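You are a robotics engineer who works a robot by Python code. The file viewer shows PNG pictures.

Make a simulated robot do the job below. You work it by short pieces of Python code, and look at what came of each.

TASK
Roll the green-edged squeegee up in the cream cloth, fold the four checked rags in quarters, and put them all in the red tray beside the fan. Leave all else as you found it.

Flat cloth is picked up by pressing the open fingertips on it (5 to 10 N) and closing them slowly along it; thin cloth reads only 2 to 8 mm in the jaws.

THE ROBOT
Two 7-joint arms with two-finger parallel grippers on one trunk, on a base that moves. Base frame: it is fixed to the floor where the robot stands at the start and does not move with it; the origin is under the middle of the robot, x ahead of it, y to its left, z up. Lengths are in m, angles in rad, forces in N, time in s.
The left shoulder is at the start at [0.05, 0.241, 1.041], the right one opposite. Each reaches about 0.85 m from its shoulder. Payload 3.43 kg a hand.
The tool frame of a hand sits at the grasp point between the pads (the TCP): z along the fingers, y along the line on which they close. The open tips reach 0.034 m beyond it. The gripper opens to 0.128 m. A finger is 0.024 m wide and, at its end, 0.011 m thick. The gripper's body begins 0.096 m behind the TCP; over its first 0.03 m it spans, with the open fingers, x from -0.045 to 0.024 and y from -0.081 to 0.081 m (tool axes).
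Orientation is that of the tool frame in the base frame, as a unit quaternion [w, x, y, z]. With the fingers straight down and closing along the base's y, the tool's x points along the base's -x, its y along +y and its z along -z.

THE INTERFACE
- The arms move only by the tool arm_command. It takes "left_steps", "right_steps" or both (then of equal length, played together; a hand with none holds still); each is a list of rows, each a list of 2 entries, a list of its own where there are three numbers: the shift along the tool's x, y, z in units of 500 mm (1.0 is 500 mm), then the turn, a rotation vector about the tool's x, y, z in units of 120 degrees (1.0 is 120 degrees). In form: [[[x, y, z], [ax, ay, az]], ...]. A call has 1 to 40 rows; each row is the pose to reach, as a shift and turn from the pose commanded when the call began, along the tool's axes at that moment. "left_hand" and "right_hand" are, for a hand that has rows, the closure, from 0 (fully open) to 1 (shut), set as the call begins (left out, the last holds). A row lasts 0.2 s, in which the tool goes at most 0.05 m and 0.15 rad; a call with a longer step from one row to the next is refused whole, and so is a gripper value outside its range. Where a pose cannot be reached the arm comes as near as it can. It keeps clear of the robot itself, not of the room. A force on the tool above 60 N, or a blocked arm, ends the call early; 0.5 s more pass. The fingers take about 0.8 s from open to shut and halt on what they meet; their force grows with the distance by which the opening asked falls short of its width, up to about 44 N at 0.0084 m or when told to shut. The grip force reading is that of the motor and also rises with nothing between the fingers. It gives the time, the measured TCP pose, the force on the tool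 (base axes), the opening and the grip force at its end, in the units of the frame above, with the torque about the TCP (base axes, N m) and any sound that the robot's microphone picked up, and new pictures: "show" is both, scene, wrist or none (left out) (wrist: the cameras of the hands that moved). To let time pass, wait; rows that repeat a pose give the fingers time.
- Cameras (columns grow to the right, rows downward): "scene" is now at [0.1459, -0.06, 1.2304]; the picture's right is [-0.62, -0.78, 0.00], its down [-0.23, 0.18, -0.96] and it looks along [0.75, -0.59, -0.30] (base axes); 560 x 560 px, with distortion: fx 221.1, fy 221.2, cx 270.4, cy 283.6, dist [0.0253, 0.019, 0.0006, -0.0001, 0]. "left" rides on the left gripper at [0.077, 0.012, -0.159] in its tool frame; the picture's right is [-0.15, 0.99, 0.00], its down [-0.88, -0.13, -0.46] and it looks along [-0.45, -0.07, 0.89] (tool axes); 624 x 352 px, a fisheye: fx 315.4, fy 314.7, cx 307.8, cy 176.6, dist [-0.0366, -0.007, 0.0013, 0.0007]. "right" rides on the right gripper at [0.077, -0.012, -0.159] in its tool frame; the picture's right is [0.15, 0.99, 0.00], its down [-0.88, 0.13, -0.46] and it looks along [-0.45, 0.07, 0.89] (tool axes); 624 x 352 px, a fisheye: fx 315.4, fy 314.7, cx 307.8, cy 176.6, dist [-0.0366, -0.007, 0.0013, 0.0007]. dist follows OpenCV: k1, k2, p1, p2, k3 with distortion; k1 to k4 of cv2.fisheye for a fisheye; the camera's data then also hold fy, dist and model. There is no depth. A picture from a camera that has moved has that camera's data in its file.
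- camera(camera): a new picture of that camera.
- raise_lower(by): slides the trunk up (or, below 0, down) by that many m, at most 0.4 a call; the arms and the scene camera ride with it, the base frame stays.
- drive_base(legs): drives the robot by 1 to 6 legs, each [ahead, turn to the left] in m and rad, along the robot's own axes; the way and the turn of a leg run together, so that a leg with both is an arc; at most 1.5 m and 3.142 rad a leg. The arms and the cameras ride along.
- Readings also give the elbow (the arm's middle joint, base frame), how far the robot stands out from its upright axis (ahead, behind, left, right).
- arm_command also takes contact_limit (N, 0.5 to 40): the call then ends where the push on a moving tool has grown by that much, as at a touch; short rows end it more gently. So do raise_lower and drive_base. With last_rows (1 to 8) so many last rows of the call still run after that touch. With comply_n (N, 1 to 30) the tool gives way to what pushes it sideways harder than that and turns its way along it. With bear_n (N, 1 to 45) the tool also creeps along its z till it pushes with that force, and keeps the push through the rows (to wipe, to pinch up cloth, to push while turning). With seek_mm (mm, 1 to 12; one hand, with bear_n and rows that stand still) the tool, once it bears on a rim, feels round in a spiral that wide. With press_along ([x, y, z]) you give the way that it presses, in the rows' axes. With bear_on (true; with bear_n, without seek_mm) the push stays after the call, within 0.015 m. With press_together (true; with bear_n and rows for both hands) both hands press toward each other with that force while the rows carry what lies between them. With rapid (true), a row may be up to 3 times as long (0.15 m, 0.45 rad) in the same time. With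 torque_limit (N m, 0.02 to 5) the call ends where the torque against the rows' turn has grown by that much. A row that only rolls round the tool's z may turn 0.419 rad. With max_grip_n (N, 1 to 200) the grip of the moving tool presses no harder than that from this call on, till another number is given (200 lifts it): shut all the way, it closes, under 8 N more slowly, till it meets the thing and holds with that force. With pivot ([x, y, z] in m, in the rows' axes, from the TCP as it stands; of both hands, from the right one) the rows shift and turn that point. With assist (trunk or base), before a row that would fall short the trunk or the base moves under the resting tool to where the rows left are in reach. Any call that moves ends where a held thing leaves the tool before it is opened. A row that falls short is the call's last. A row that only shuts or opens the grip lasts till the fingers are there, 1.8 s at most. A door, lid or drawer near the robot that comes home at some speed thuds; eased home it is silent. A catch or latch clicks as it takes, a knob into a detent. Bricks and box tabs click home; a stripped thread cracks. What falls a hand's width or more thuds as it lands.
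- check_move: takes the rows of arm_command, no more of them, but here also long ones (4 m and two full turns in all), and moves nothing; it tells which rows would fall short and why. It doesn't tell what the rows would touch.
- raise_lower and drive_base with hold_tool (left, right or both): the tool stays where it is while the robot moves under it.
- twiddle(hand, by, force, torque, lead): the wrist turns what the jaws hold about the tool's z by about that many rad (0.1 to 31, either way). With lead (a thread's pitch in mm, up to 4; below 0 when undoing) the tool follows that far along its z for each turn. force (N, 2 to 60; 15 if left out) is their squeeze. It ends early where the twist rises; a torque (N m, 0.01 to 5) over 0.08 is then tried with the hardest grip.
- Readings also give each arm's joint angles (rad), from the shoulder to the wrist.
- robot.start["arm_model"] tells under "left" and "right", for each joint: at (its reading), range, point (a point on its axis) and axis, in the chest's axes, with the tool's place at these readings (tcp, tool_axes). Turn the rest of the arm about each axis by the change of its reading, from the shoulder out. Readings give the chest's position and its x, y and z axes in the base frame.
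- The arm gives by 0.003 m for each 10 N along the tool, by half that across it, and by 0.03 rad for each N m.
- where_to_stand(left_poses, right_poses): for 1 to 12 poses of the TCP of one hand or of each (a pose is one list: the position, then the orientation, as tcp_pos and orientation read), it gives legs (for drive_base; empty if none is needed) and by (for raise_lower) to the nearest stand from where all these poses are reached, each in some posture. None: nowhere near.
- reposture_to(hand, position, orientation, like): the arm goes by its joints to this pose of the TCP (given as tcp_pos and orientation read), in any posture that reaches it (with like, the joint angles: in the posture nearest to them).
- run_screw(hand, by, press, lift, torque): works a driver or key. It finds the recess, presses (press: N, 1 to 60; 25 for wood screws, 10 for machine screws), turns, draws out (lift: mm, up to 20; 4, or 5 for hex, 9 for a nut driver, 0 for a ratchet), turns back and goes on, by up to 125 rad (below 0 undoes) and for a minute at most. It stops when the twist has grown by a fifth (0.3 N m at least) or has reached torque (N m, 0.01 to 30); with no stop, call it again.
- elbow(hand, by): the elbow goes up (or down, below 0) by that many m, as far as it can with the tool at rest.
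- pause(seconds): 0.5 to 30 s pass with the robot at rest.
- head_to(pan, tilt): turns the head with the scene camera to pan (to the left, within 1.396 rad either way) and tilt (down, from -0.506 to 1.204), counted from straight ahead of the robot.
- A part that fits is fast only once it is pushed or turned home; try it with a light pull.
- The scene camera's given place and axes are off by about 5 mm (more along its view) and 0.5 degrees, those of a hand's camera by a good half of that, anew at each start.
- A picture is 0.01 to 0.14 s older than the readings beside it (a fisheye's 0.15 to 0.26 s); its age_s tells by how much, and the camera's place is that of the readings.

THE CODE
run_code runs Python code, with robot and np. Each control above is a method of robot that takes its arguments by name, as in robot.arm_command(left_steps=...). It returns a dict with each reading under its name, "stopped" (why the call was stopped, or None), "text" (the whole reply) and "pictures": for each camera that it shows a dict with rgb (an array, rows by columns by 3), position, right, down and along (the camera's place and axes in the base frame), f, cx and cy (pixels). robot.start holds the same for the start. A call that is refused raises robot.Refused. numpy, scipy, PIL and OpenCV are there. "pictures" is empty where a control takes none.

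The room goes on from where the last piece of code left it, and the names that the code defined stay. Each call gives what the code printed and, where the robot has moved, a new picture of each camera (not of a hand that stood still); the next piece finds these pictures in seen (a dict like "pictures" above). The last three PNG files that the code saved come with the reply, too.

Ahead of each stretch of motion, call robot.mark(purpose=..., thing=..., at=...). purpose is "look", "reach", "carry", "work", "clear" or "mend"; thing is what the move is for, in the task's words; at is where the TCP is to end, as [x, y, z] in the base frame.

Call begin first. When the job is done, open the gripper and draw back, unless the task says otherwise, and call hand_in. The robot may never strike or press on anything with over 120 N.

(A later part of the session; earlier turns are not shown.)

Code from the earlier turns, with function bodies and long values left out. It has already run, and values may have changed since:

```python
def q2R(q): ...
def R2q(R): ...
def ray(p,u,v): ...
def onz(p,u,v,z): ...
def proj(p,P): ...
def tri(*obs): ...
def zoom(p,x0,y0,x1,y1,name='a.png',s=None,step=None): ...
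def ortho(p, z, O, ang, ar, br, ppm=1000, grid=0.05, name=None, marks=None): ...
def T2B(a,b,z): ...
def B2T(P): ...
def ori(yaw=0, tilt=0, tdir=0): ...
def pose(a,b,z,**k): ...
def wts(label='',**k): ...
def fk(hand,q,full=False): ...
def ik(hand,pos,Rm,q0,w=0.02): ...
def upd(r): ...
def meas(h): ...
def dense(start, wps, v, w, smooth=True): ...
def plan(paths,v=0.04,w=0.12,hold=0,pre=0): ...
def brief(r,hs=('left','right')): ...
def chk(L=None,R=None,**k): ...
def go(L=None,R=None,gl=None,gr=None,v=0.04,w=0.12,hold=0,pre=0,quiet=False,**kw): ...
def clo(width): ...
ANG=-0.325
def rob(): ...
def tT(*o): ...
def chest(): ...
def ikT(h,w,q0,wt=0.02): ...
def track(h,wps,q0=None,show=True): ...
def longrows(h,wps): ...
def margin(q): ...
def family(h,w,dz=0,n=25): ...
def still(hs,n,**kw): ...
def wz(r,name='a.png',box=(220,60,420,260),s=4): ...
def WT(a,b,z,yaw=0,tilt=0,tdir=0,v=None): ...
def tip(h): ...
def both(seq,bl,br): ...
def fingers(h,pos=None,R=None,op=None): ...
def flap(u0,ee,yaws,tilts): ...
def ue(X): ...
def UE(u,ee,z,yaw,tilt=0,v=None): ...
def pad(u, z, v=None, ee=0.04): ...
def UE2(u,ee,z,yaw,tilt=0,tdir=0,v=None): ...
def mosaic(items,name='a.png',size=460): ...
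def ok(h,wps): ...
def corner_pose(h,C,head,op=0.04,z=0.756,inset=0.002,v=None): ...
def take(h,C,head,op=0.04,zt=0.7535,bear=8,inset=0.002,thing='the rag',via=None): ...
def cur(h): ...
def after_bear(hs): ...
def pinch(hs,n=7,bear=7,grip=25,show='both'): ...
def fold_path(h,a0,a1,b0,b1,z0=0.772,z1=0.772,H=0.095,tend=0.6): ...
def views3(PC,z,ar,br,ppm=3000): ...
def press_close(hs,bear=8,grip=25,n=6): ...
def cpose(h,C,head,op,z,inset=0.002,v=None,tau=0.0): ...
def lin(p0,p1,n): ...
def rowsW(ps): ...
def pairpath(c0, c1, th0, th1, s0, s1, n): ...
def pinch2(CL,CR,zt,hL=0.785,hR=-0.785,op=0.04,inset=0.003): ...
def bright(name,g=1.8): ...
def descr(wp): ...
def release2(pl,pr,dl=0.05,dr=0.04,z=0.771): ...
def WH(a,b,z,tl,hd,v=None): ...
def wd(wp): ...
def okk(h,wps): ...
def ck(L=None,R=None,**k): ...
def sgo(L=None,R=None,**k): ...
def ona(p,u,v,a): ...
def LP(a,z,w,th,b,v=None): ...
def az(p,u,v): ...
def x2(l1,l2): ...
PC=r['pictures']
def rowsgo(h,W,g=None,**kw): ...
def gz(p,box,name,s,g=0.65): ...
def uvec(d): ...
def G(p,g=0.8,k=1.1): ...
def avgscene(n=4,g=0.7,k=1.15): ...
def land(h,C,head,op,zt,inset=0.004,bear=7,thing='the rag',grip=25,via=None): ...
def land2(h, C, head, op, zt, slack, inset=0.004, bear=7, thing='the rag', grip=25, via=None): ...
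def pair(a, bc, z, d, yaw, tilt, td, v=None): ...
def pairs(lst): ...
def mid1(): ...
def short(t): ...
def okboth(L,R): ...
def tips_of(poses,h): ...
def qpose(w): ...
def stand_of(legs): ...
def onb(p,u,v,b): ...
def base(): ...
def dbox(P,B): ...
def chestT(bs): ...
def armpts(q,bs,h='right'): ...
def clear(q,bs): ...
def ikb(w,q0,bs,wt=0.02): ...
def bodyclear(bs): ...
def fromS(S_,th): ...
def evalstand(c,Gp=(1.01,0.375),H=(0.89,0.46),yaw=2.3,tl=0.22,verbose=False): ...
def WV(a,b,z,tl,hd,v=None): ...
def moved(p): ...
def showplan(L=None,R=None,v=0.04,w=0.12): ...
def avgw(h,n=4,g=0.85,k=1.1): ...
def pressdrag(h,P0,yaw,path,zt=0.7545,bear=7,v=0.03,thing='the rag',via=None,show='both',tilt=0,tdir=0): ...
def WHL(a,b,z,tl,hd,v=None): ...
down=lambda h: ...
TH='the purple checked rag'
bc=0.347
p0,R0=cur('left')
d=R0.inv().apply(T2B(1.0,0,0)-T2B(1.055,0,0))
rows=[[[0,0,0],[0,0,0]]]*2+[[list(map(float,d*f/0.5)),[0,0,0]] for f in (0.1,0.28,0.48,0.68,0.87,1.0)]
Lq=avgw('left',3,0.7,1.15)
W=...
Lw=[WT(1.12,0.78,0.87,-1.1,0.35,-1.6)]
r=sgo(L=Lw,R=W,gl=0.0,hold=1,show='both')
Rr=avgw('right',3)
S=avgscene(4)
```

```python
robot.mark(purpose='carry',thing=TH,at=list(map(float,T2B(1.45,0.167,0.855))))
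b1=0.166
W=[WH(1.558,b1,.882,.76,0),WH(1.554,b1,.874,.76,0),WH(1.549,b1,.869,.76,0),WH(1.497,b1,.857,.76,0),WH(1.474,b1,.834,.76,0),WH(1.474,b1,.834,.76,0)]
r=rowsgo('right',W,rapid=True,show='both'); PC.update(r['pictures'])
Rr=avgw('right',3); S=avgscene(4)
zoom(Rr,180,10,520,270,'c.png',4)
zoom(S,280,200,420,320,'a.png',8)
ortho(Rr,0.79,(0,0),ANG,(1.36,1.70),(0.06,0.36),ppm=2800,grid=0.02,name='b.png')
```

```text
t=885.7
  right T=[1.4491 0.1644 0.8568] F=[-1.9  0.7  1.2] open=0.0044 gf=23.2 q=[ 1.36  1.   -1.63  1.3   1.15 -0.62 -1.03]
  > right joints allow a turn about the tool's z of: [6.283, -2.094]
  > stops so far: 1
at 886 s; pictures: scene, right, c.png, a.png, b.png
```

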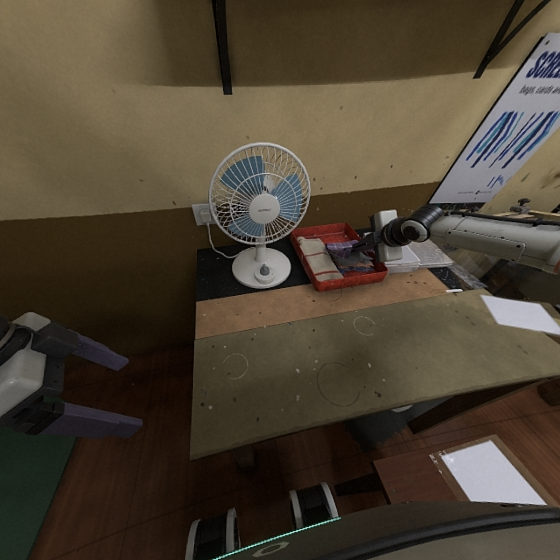

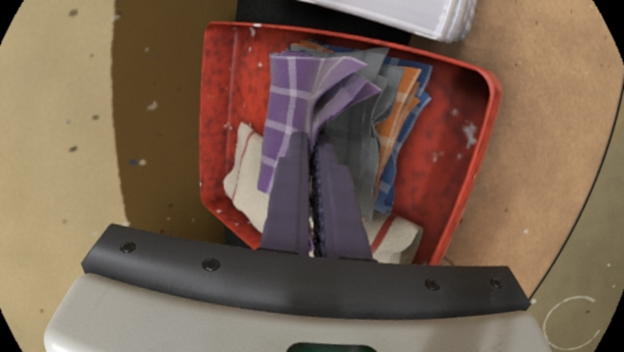

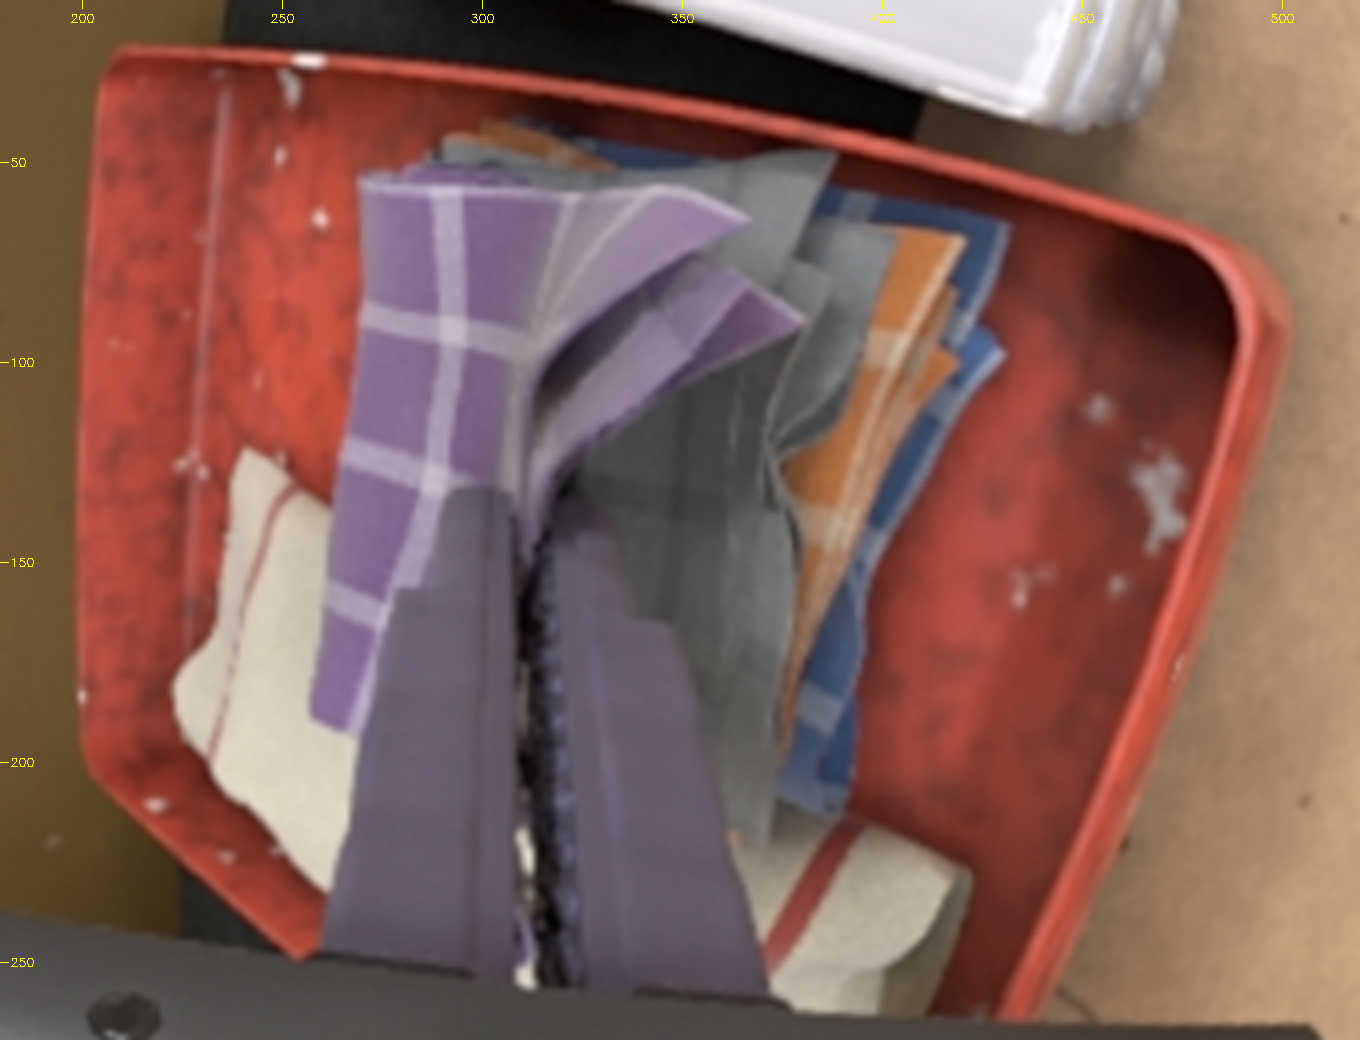

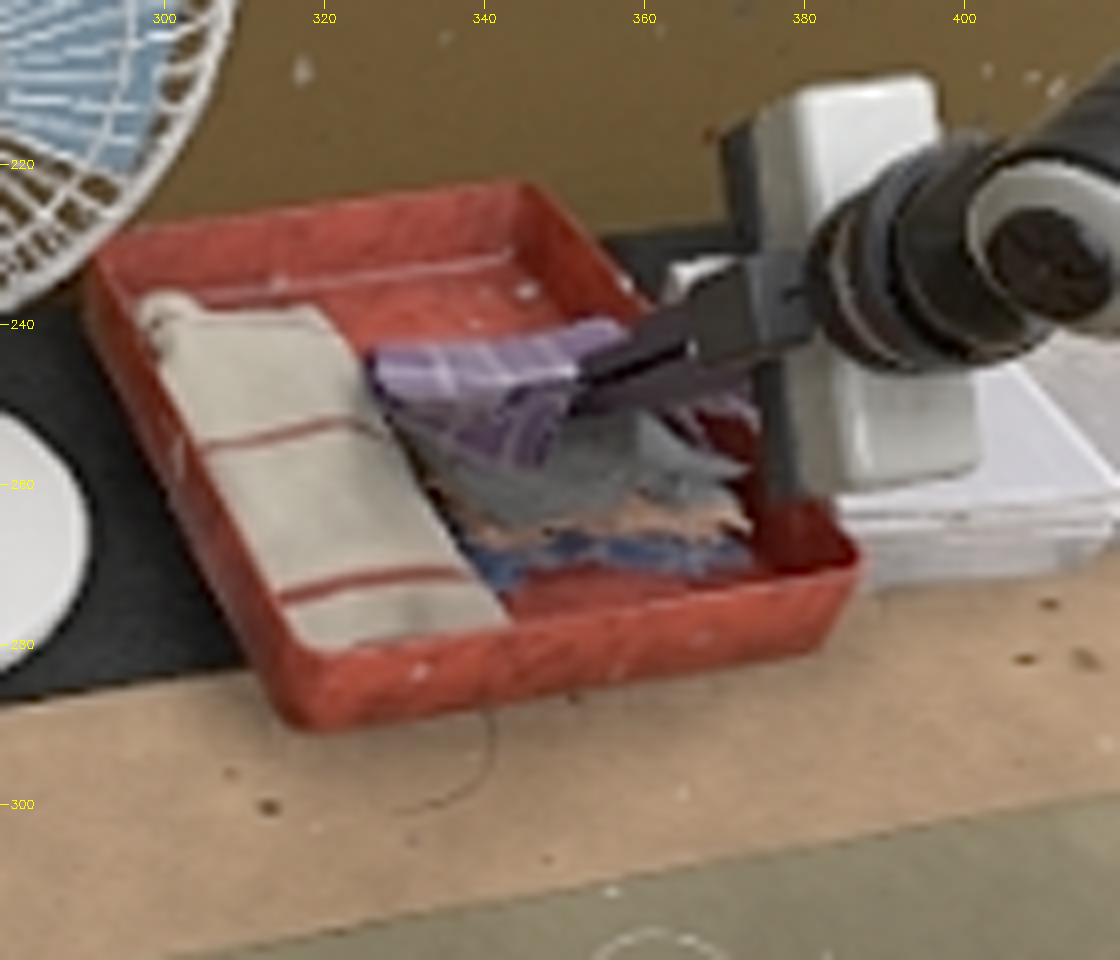

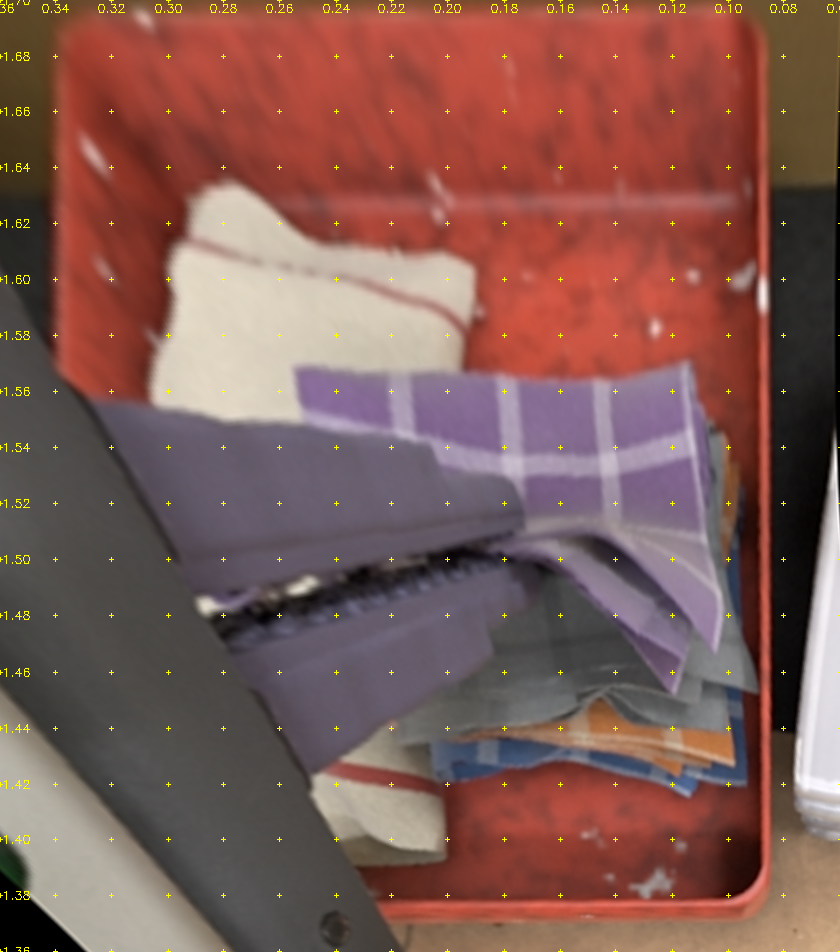

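```python
W=[WH(1.472,.165,.819,.8,0,v=0.012),WH(1.480,.166,.808,.82,0,v=0.01),WH(1.487,.167,.803,.82,0,v=0.01),WH(1.469,.165,.799,.75,0,v=0.01)]
r=sgo(R=W,hold=1,show='both'); PC.update(r['pictures'])
Rr=avgw('right',3); S=avgscene(4)
zoom(Rr,180,10,520,270,'c.png',4)
zoom(S,280,200,420,320,'a.png',8)
ortho(Rr,0.79,(0,0),ANG,(1.36,1.70),(0.06,0.36),ppm=2800,grid=0.02,name='b.png')
```

```text
t=888.1
  right T=[1.4444 0.1632 0.8219] F=[-2.  -0.3  0.4] open=0.0044 gf=23.3 q=[ 1.3   0.97 -1.64  1.26  1.13 -0.56 -1.02]
  > right joints allow a turn about the tool's z of: [6.283, -2.443]
  > stops so far: 1
at 888 s; pictures: scene, right, c.png, a.png, b.png
```

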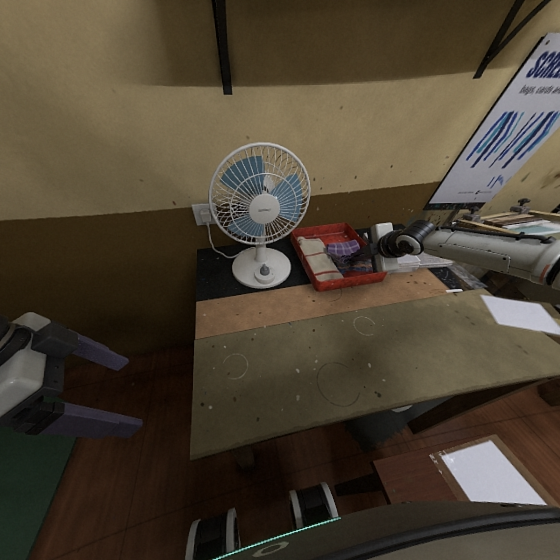

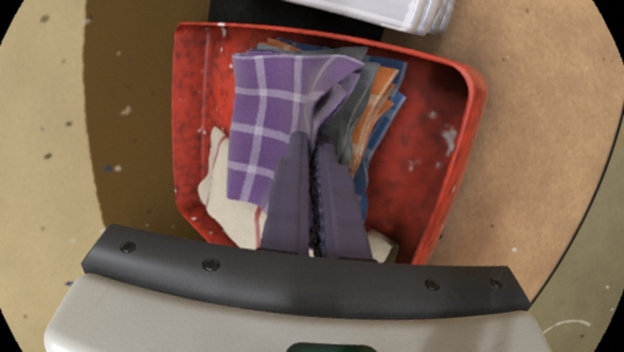

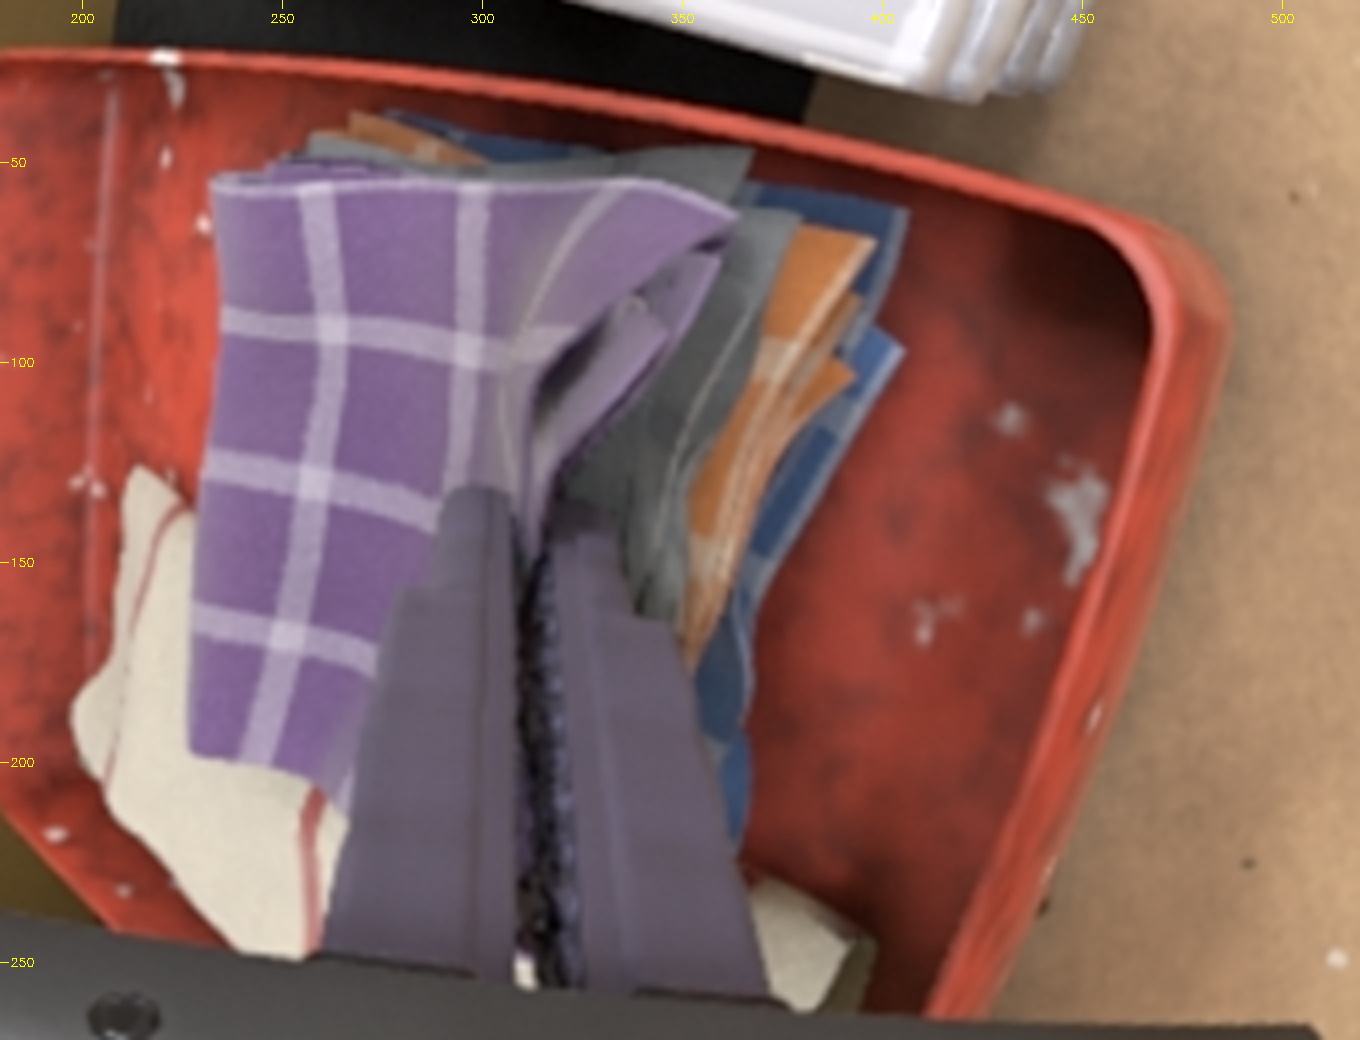

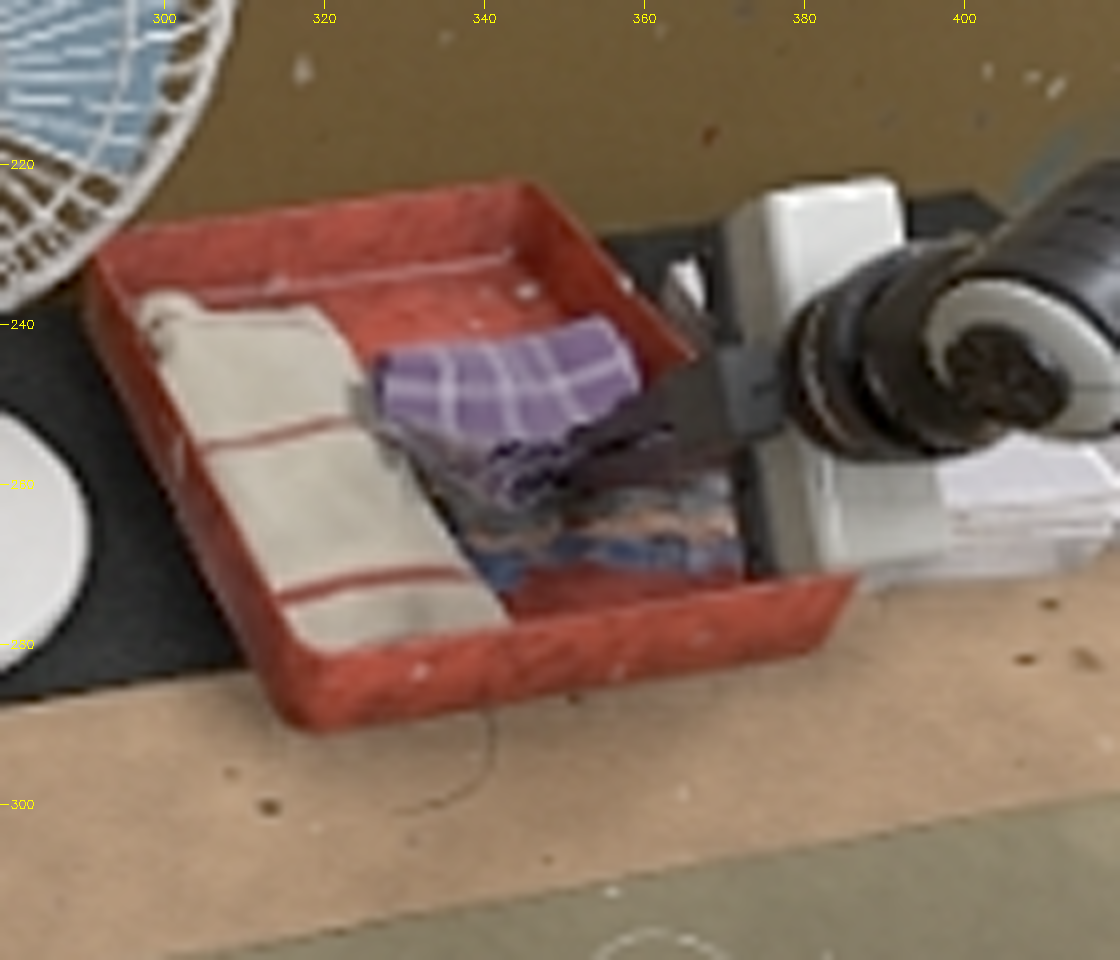

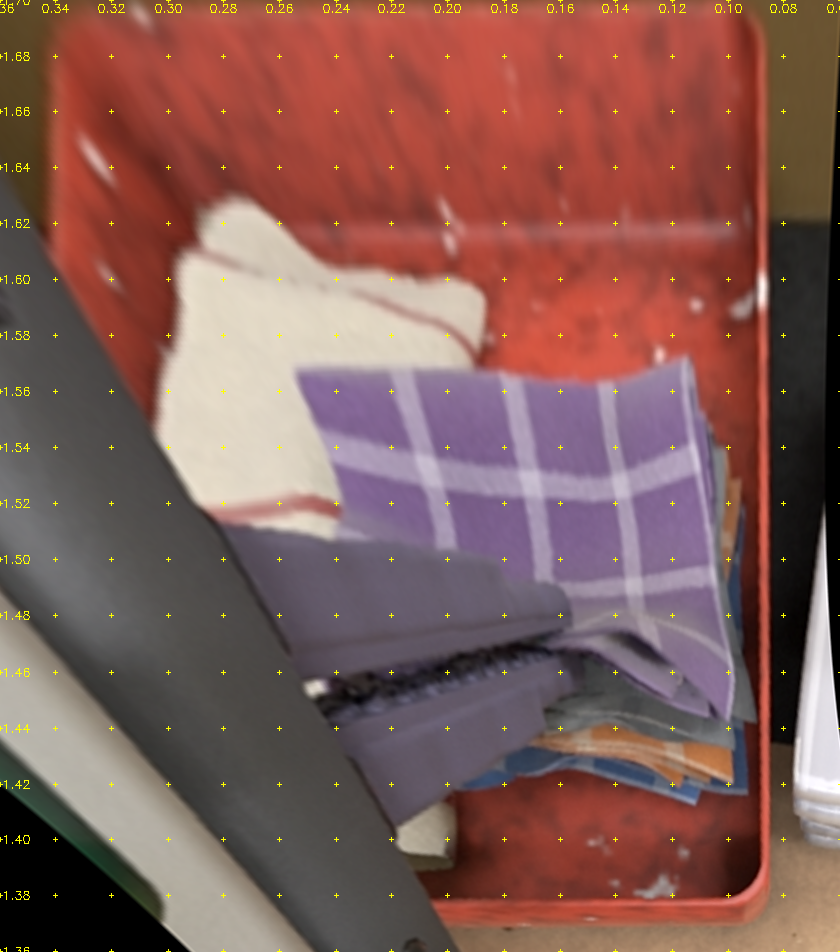

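```python
robot.mark(purpose='clear',thing=TH,at=list(map(float,T2B(1.37,0.18,0.915))))
W=[WH(1.467,.165,.8015,.72,0,v=0.004),WH(1.447,.165,.805,.64,0,v=0.01),WH(1.432,.165,.813,.58,0,v=0.012),WH(1.412,.168,.845,.52,0,v=0.025),WH(1.38,.18,.885,.40,0,v=0.03)]
r=sgo(R=W,gr=clo(0.015),pre=2,hold=1,max_grip_n=200,show='both'); PC.update(r['pictures'])
Rr=avgw('right',4); S=avgscene(6)
zoom(S,280,200,420,320,'a.png',8)
ortho(Rr,0.795,(0,0),ANG,(1.36,1.70),(0.06,0.36),ppm=2800,grid=0.02,name='b.png')
zoom(Rr,110,0,390,260,'c.png',4)
```

```text
t=891.6
  right T=[1.3664 0.1787 0.9151] F=[-0.4 -0.3 -0.2] open=0.0154 gf=0.0 q=[ 1.58  1.07 -1.62  1.47  1.42 -1.16 -1.13]
  > right joints allow a turn about the tool's z of: [4.189, -1.745]
  > stops so far: 1
at 892 s; pictures: scene, right, a.png, b.png, c.png
```

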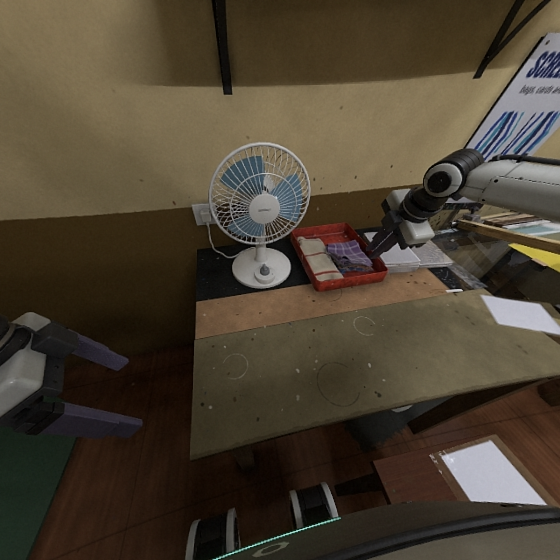

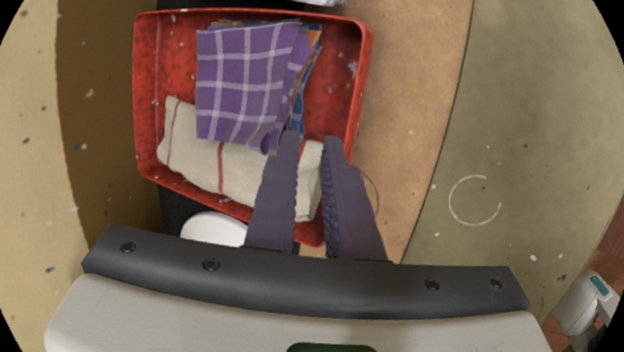

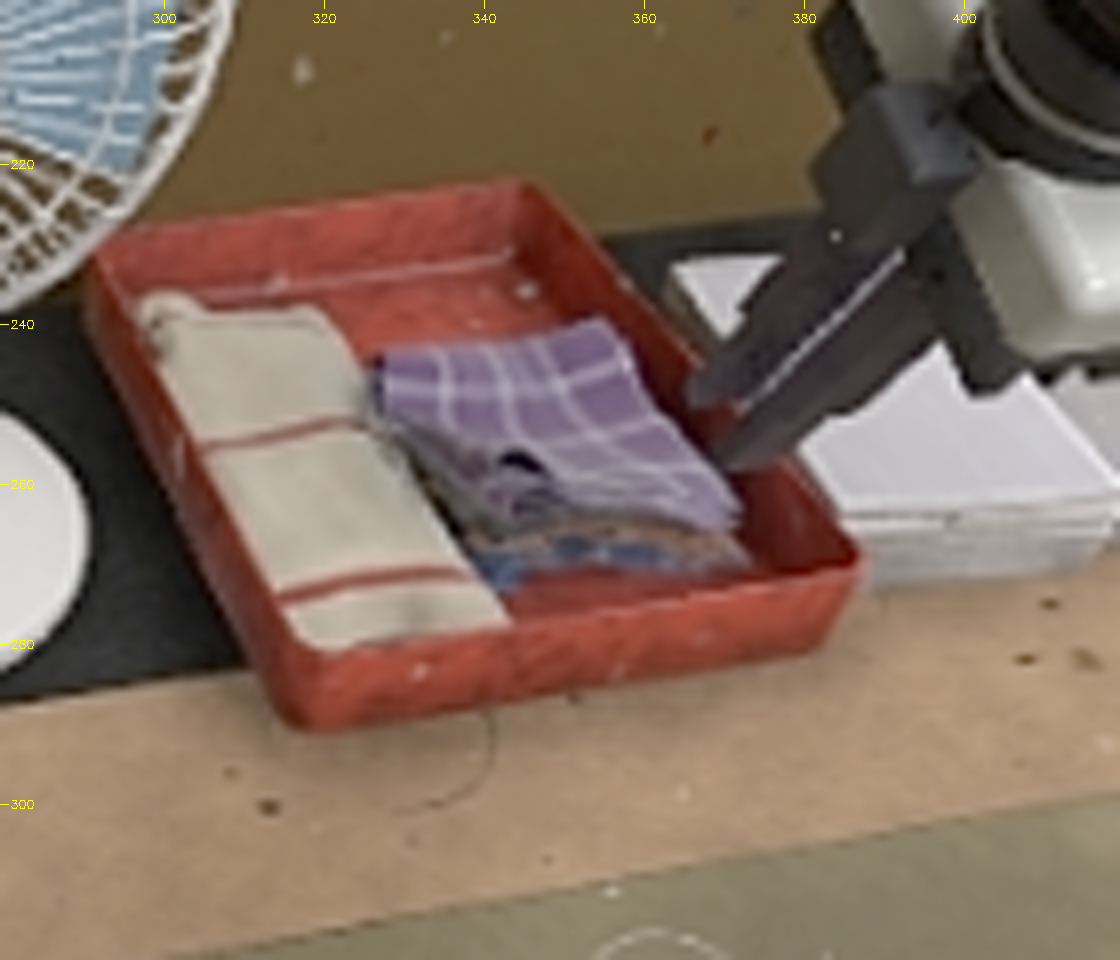

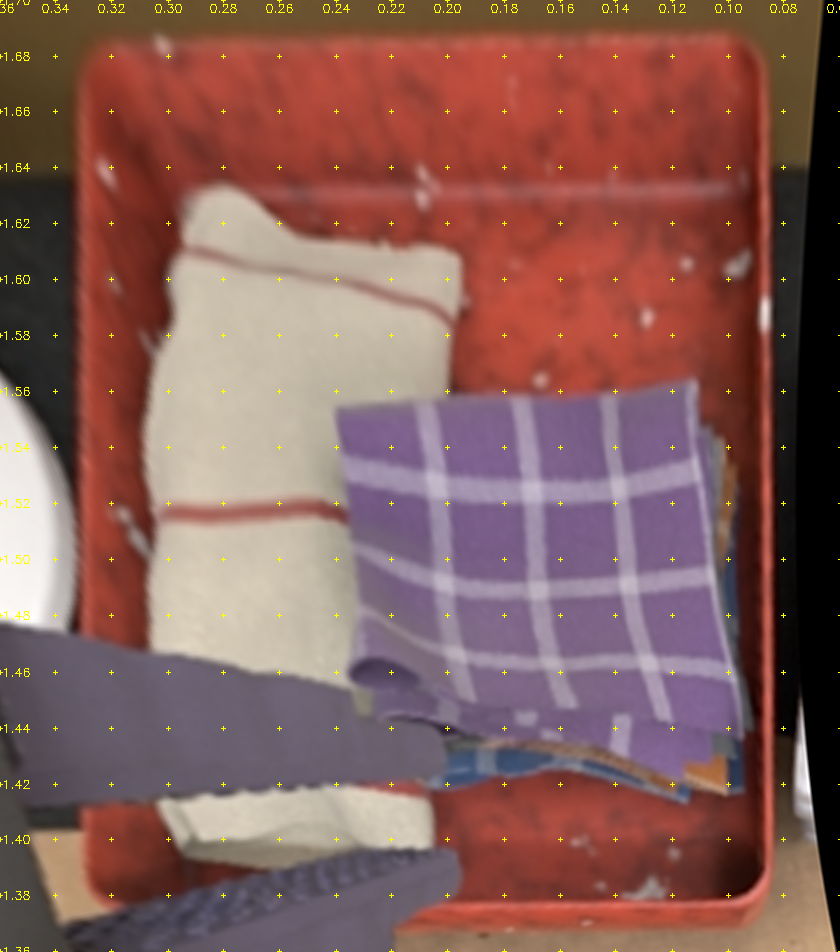

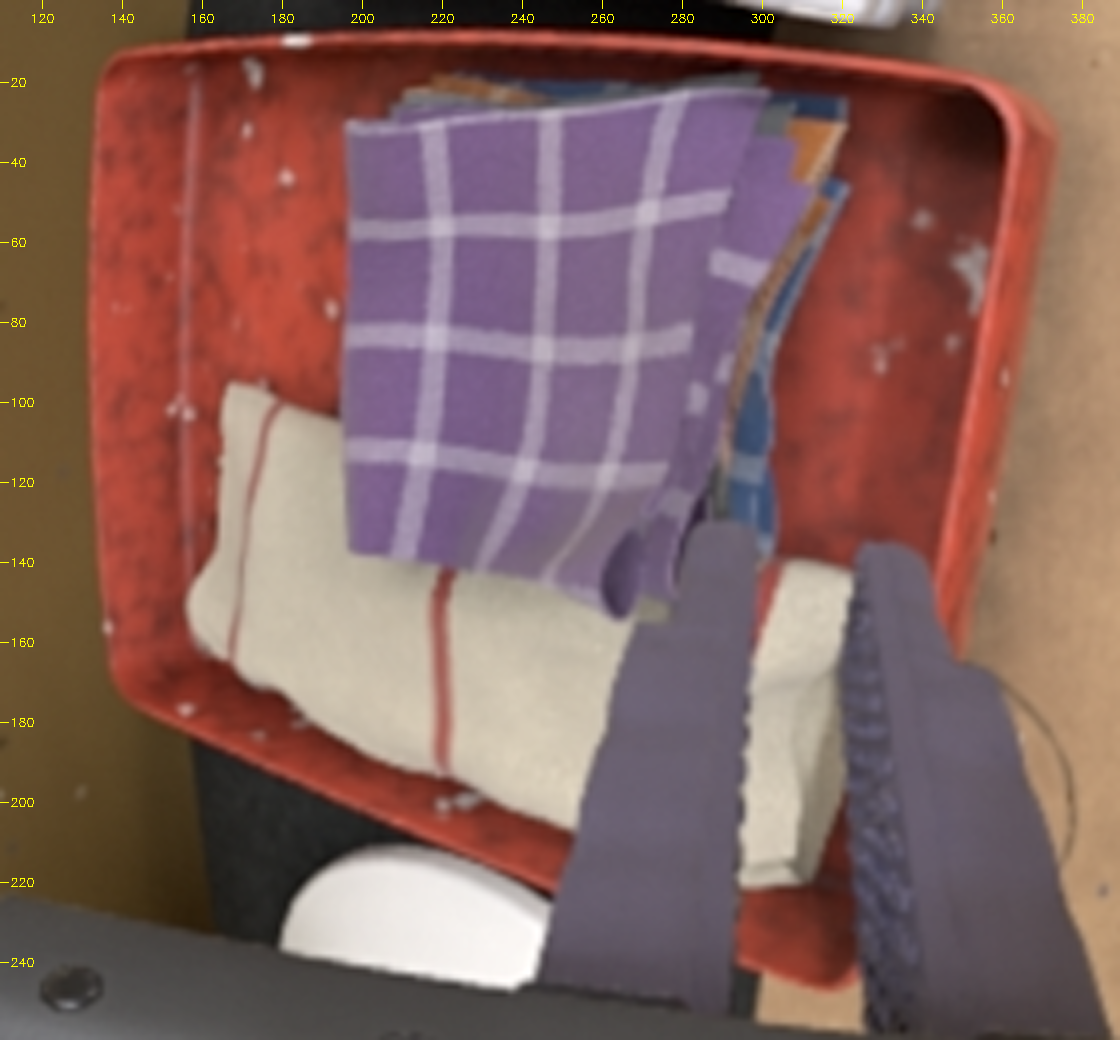

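```python
print('FR',tT((S,354.5,239),(Rr,196.5,30)))
print('FL',tT((S,327.5,244),(Rr,197,137)))
print('mid',tT((S,344.5,253.5),(Rr,246,86)))
print('far mid',tT((S,342,248),(Rr,219,84)))
print('loop',tT((S,344,255.5),(Rr,260,145)))
print('NR',tT((S,371.5,263),(Rr,301,22)))
print('rim',tT((S,386.5,268.5),(Rr,358,24)), tT((S,345,222),(Rr,138,13)))
```

```text
FR (array([1.5565, 0.111 , 0.8022]), [0.0003, 0.0003])
FL (array([1.5365, 0.2298, 0.8126]), [0.0014, 0.0014])
mid (array([1.4995, 0.171 , 0.783 ]), [0.0031, 0.0031])
far mid (array([1.5278, 0.1713, 0.79  ]), [0.0002, 0.0002])
loop (array([1.4463, 0.2112, 0.8266]), [0.0011, 0.0011])
NR (array([1.4458, 0.0936, 0.773 ]), [0.001, 0.001])
rim (array([1.3809, 0.0885, 0.8028]), [0.0011, 0.0011]) (array([1.6843, 0.0873, 0.7947]), [0.0026, 0.0026])
at 892 s; pictures: none, as the robot has not moved
```

```python
def dab(a,b,tl,via=None,zlow=0.783,F=12):
    robot.mark(purpose='work',thing='the four checked rags',at=list(map(float,T2B(a-0.015,b,0.805))))
    W=(via or [])+[WH(a,b,0.838,tl,0,v=0.03),WH(a,b,zlow,tl,0,v=0.012)]
    r=sgo(R=W,gr=1.0,max_grip_n=10,quiet=True)
    r=still(['right'],4,bear_n=F,press_along=down('right'),show='both'); after_bear(['right']); PC.update(r['pictures']); print('pressed at',tip('right'))
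    return r
r=dab(1.468,0.212,0.48)
P1=dict(PC['right'])
r=sgo(R=[WH(1.468,0.212,0.81,0.48,0,v=0.012),WH(1.485,0.212,0.845,0.52,0,v=0.025)],hold=1,show='both'); PC.update(r['pictures'])
Rr=avgw('right',3); S=avgscene(6)
zoom(P1,150,0,450,260,'b.png',4)
zoom(S,280,200,420,320,'a.png',8)
zoom(Rr,200,0,500,260,'c.png',4)
```

```text
t=895.4
  right T=[1.4523 0.2112 0.8052] F=[-1.  -1.4  4.9] open=0.0000 gf=33.9 q=[ 1.36  0.74 -1.64  1.03  1.36 -0.86 -1.19]
  > right joints allow a turn about the tool's z of: [4.189, -1.745]
  > stops so far: 1
pressed at [1.4679 0.211  0.775 ]
t=897.1
  right T=[1.467  0.2113 0.8743] F=[-0.9  0.   1.2] open=0.0000 gf=34.0 q=[ 1.45  0.77 -1.58  1.07  1.37 -0.96 -1.21]
  > right joints allow a turn about the tool's z of: [4.189, -1.745]
  > stops so far: 1
at 897 s; pictures: scene, right, b.png, a.png, c.png
```

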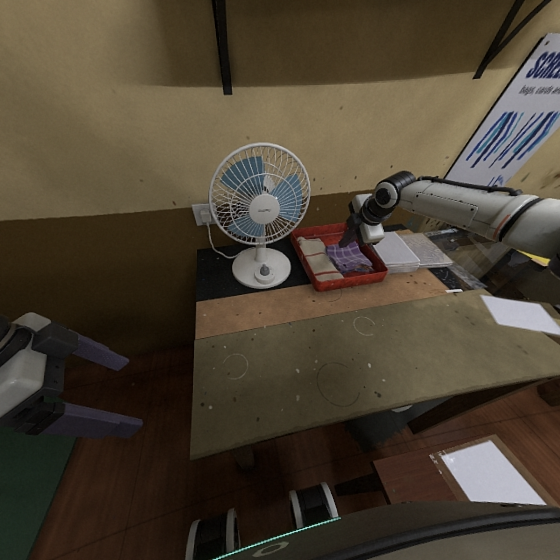

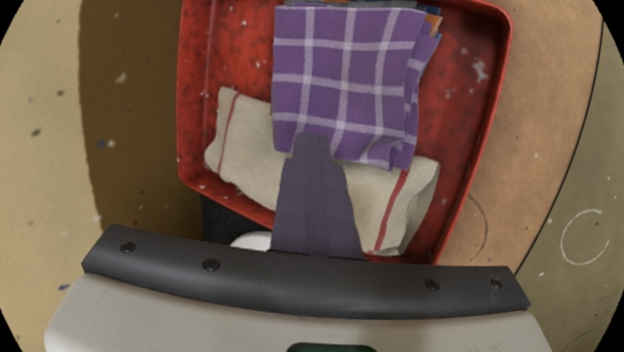

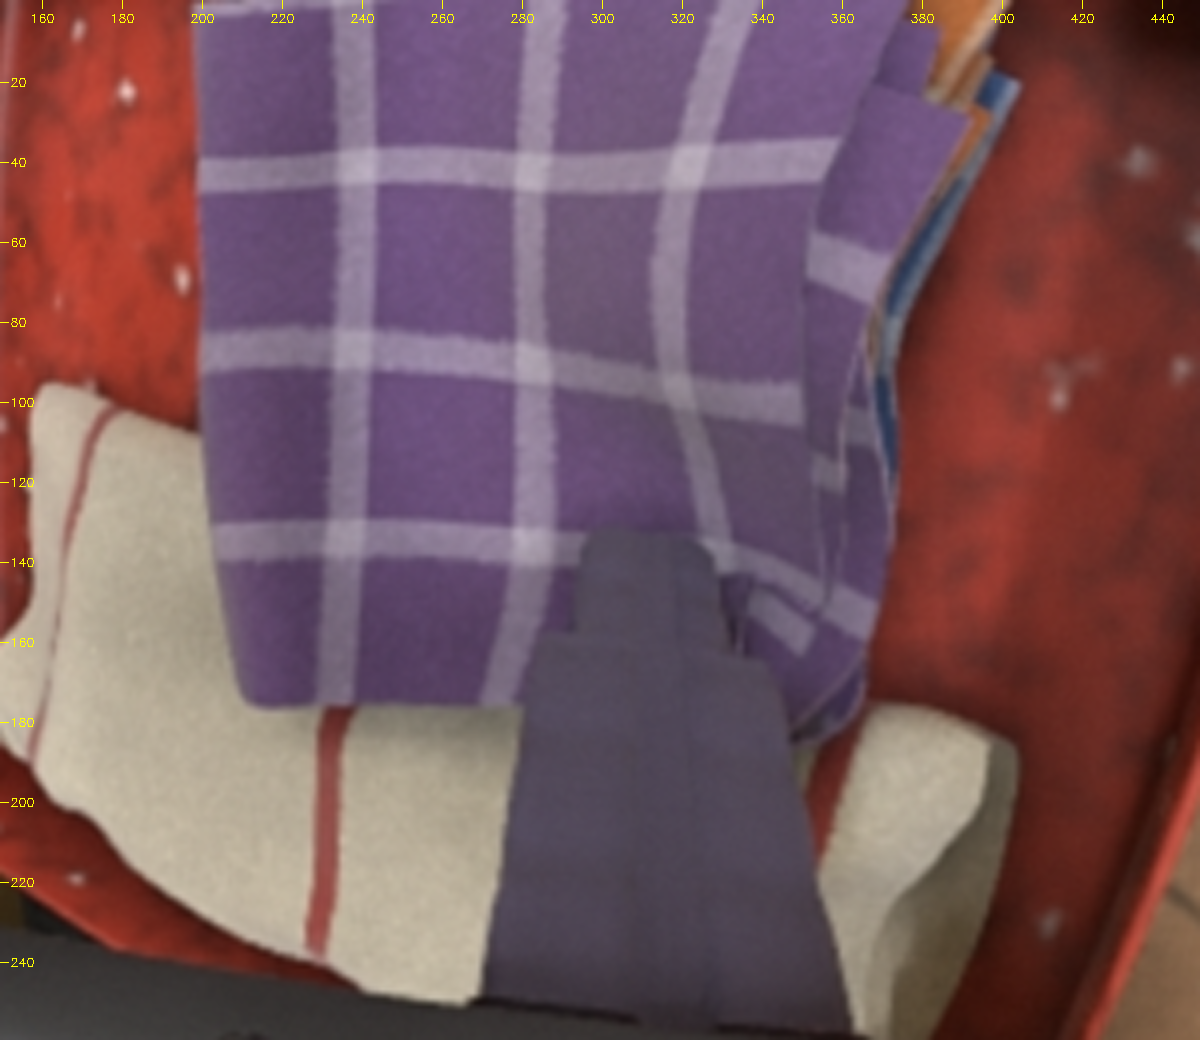

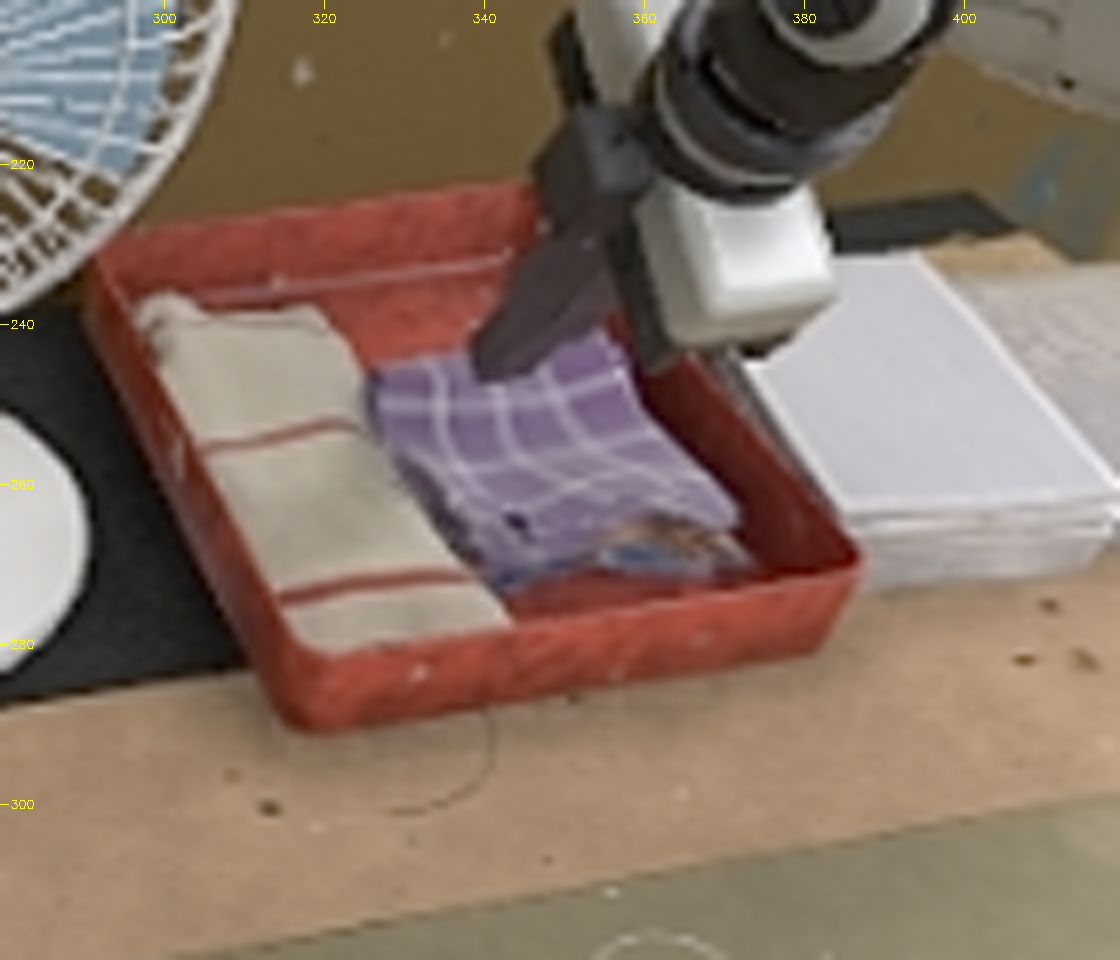

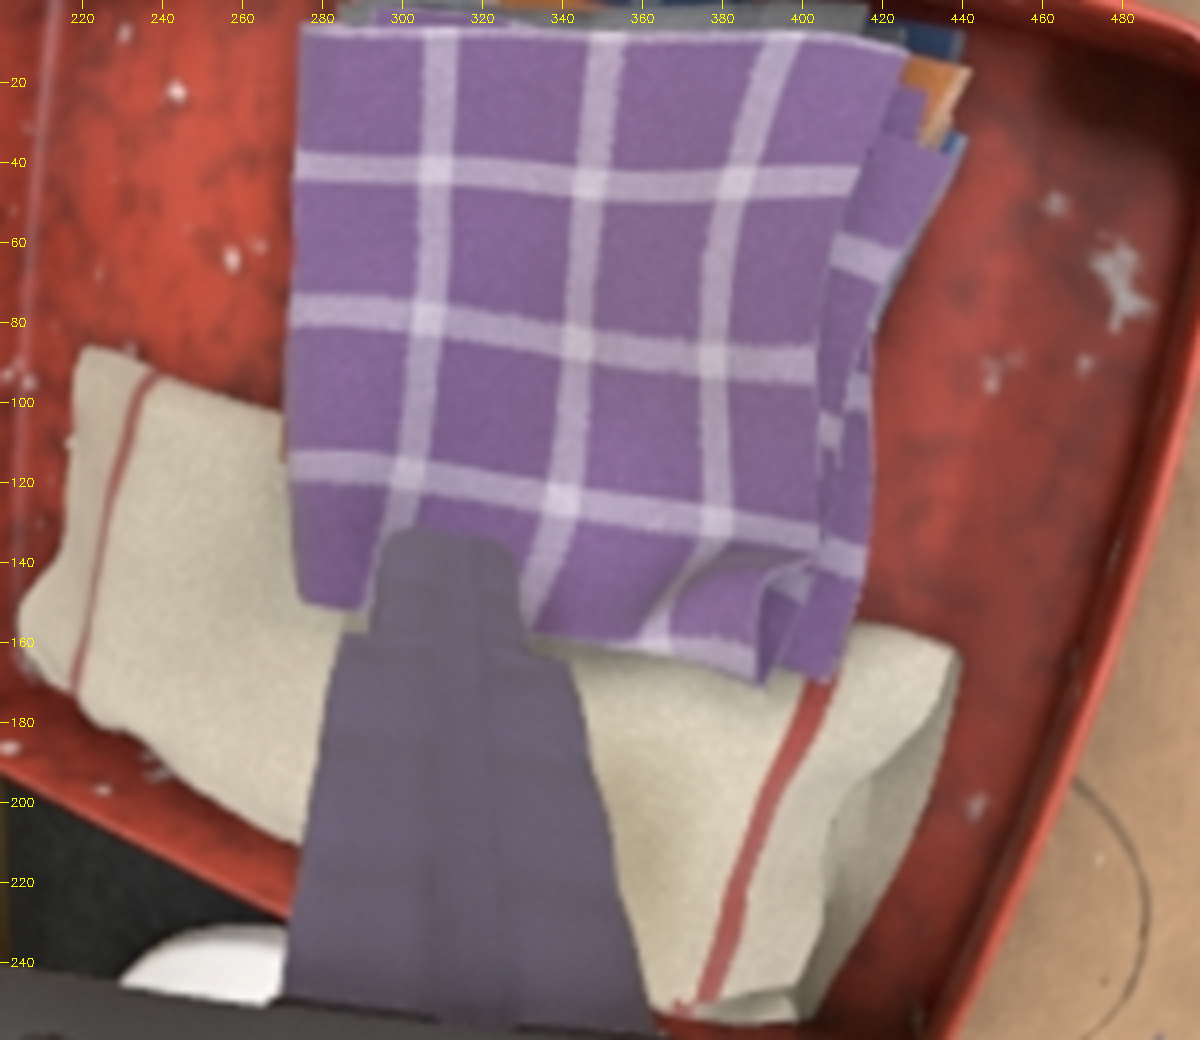

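```python
print('FR',tT((S,354.5,241),(Rr,275,6)))
print('FL',tT((S,326.5,247),(Rr,275,150)))
print('loop',tT((S,343.5,263),(Rr,388,160)))
print('NR',tT((S,371.5,264),(Rr,426,13)))
print('far L stripe',tT((S,334.5,250),(Rr,302,118)))
print('mid',tT((S,343.5,256),(Rr,344,84)))
```

```text
FR (array([1.5518, 0.1152, 0.801 ]), [0.0039, 0.0039])
FL (array([1.5298, 0.2364, 0.8078]), [0.0032, 0.0032])
loop (array([1.4361, 0.2136, 0.8049]), [0.0027, 0.0027])
NR (array([1.4378, 0.101 , 0.7773]), [0.0021, 0.0021])
far L stripe (array([1.5172, 0.2072, 0.7963]), [0.0008, 0.0008])
mid (array([1.4955, 0.1756, 0.7778]), [0.0018, 0.0018])
at 897 s; pictures: none, as the robot has not moved
```

```python
r=dab(1.541,0.213,0.62,zlow=0.784)
robot.mark(purpose='clear',thing='the four checked rags',at=list(map(float,T2B(1.26,0.17,0.96))))
r=sgo(R=[WH(1.541,0.213,0.81,0.62,0,v=0.012),WH(1.52,0.21,0.86,0.6,0,v=0.025)],quiet=True)
r=sgo(R=[WH(1.42,0.19,0.905,0.5,0),WH(1.28,0.17,0.93,0.4,0)],gr=0.0,max_grip_n=200,hold=1,show='both'); PC.update(r['pictures'])
Rr=avgw('right',4); S=avgscene(6)
zoom(S,280,200,420,320,'a.png',8)
zoom(Rr,80,0,330,230,'c.png',5)
ortho(Rr,0.785,(0,0),ANG,(1.36,1.70),(0.06,0.36),ppm=2800,grid=0.02,name='b.png')
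```

```text
t=900.4
  right T=[1.5205 0.2125 0.8037] F=[-1.6  0.4  4.9] open=0.0000 gf=34.1 q=[ 1.28  0.52 -1.49  0.62  1.4  -0.71 -1.44]
  > right joints allow a turn about the tool's z of: [4.538, -1.571]
  > stops so far: 1
pressed at [1.5403 0.2126 0.776 ]
t=904.2
  right T=[1.2668 0.1701 0.9616] F=[-0.5 -0.4 -0.1] open=0.1280 gf=0.0 q=[ 1.57  1.37 -1.46  1.88  1.42 -1.33 -1.06]
  > right joints allow a turn about the tool's z of: [4.014, -1.92]
  > stops so far: 1
at 904 s; pictures: scene, right, a.png, c.png, b.png
```

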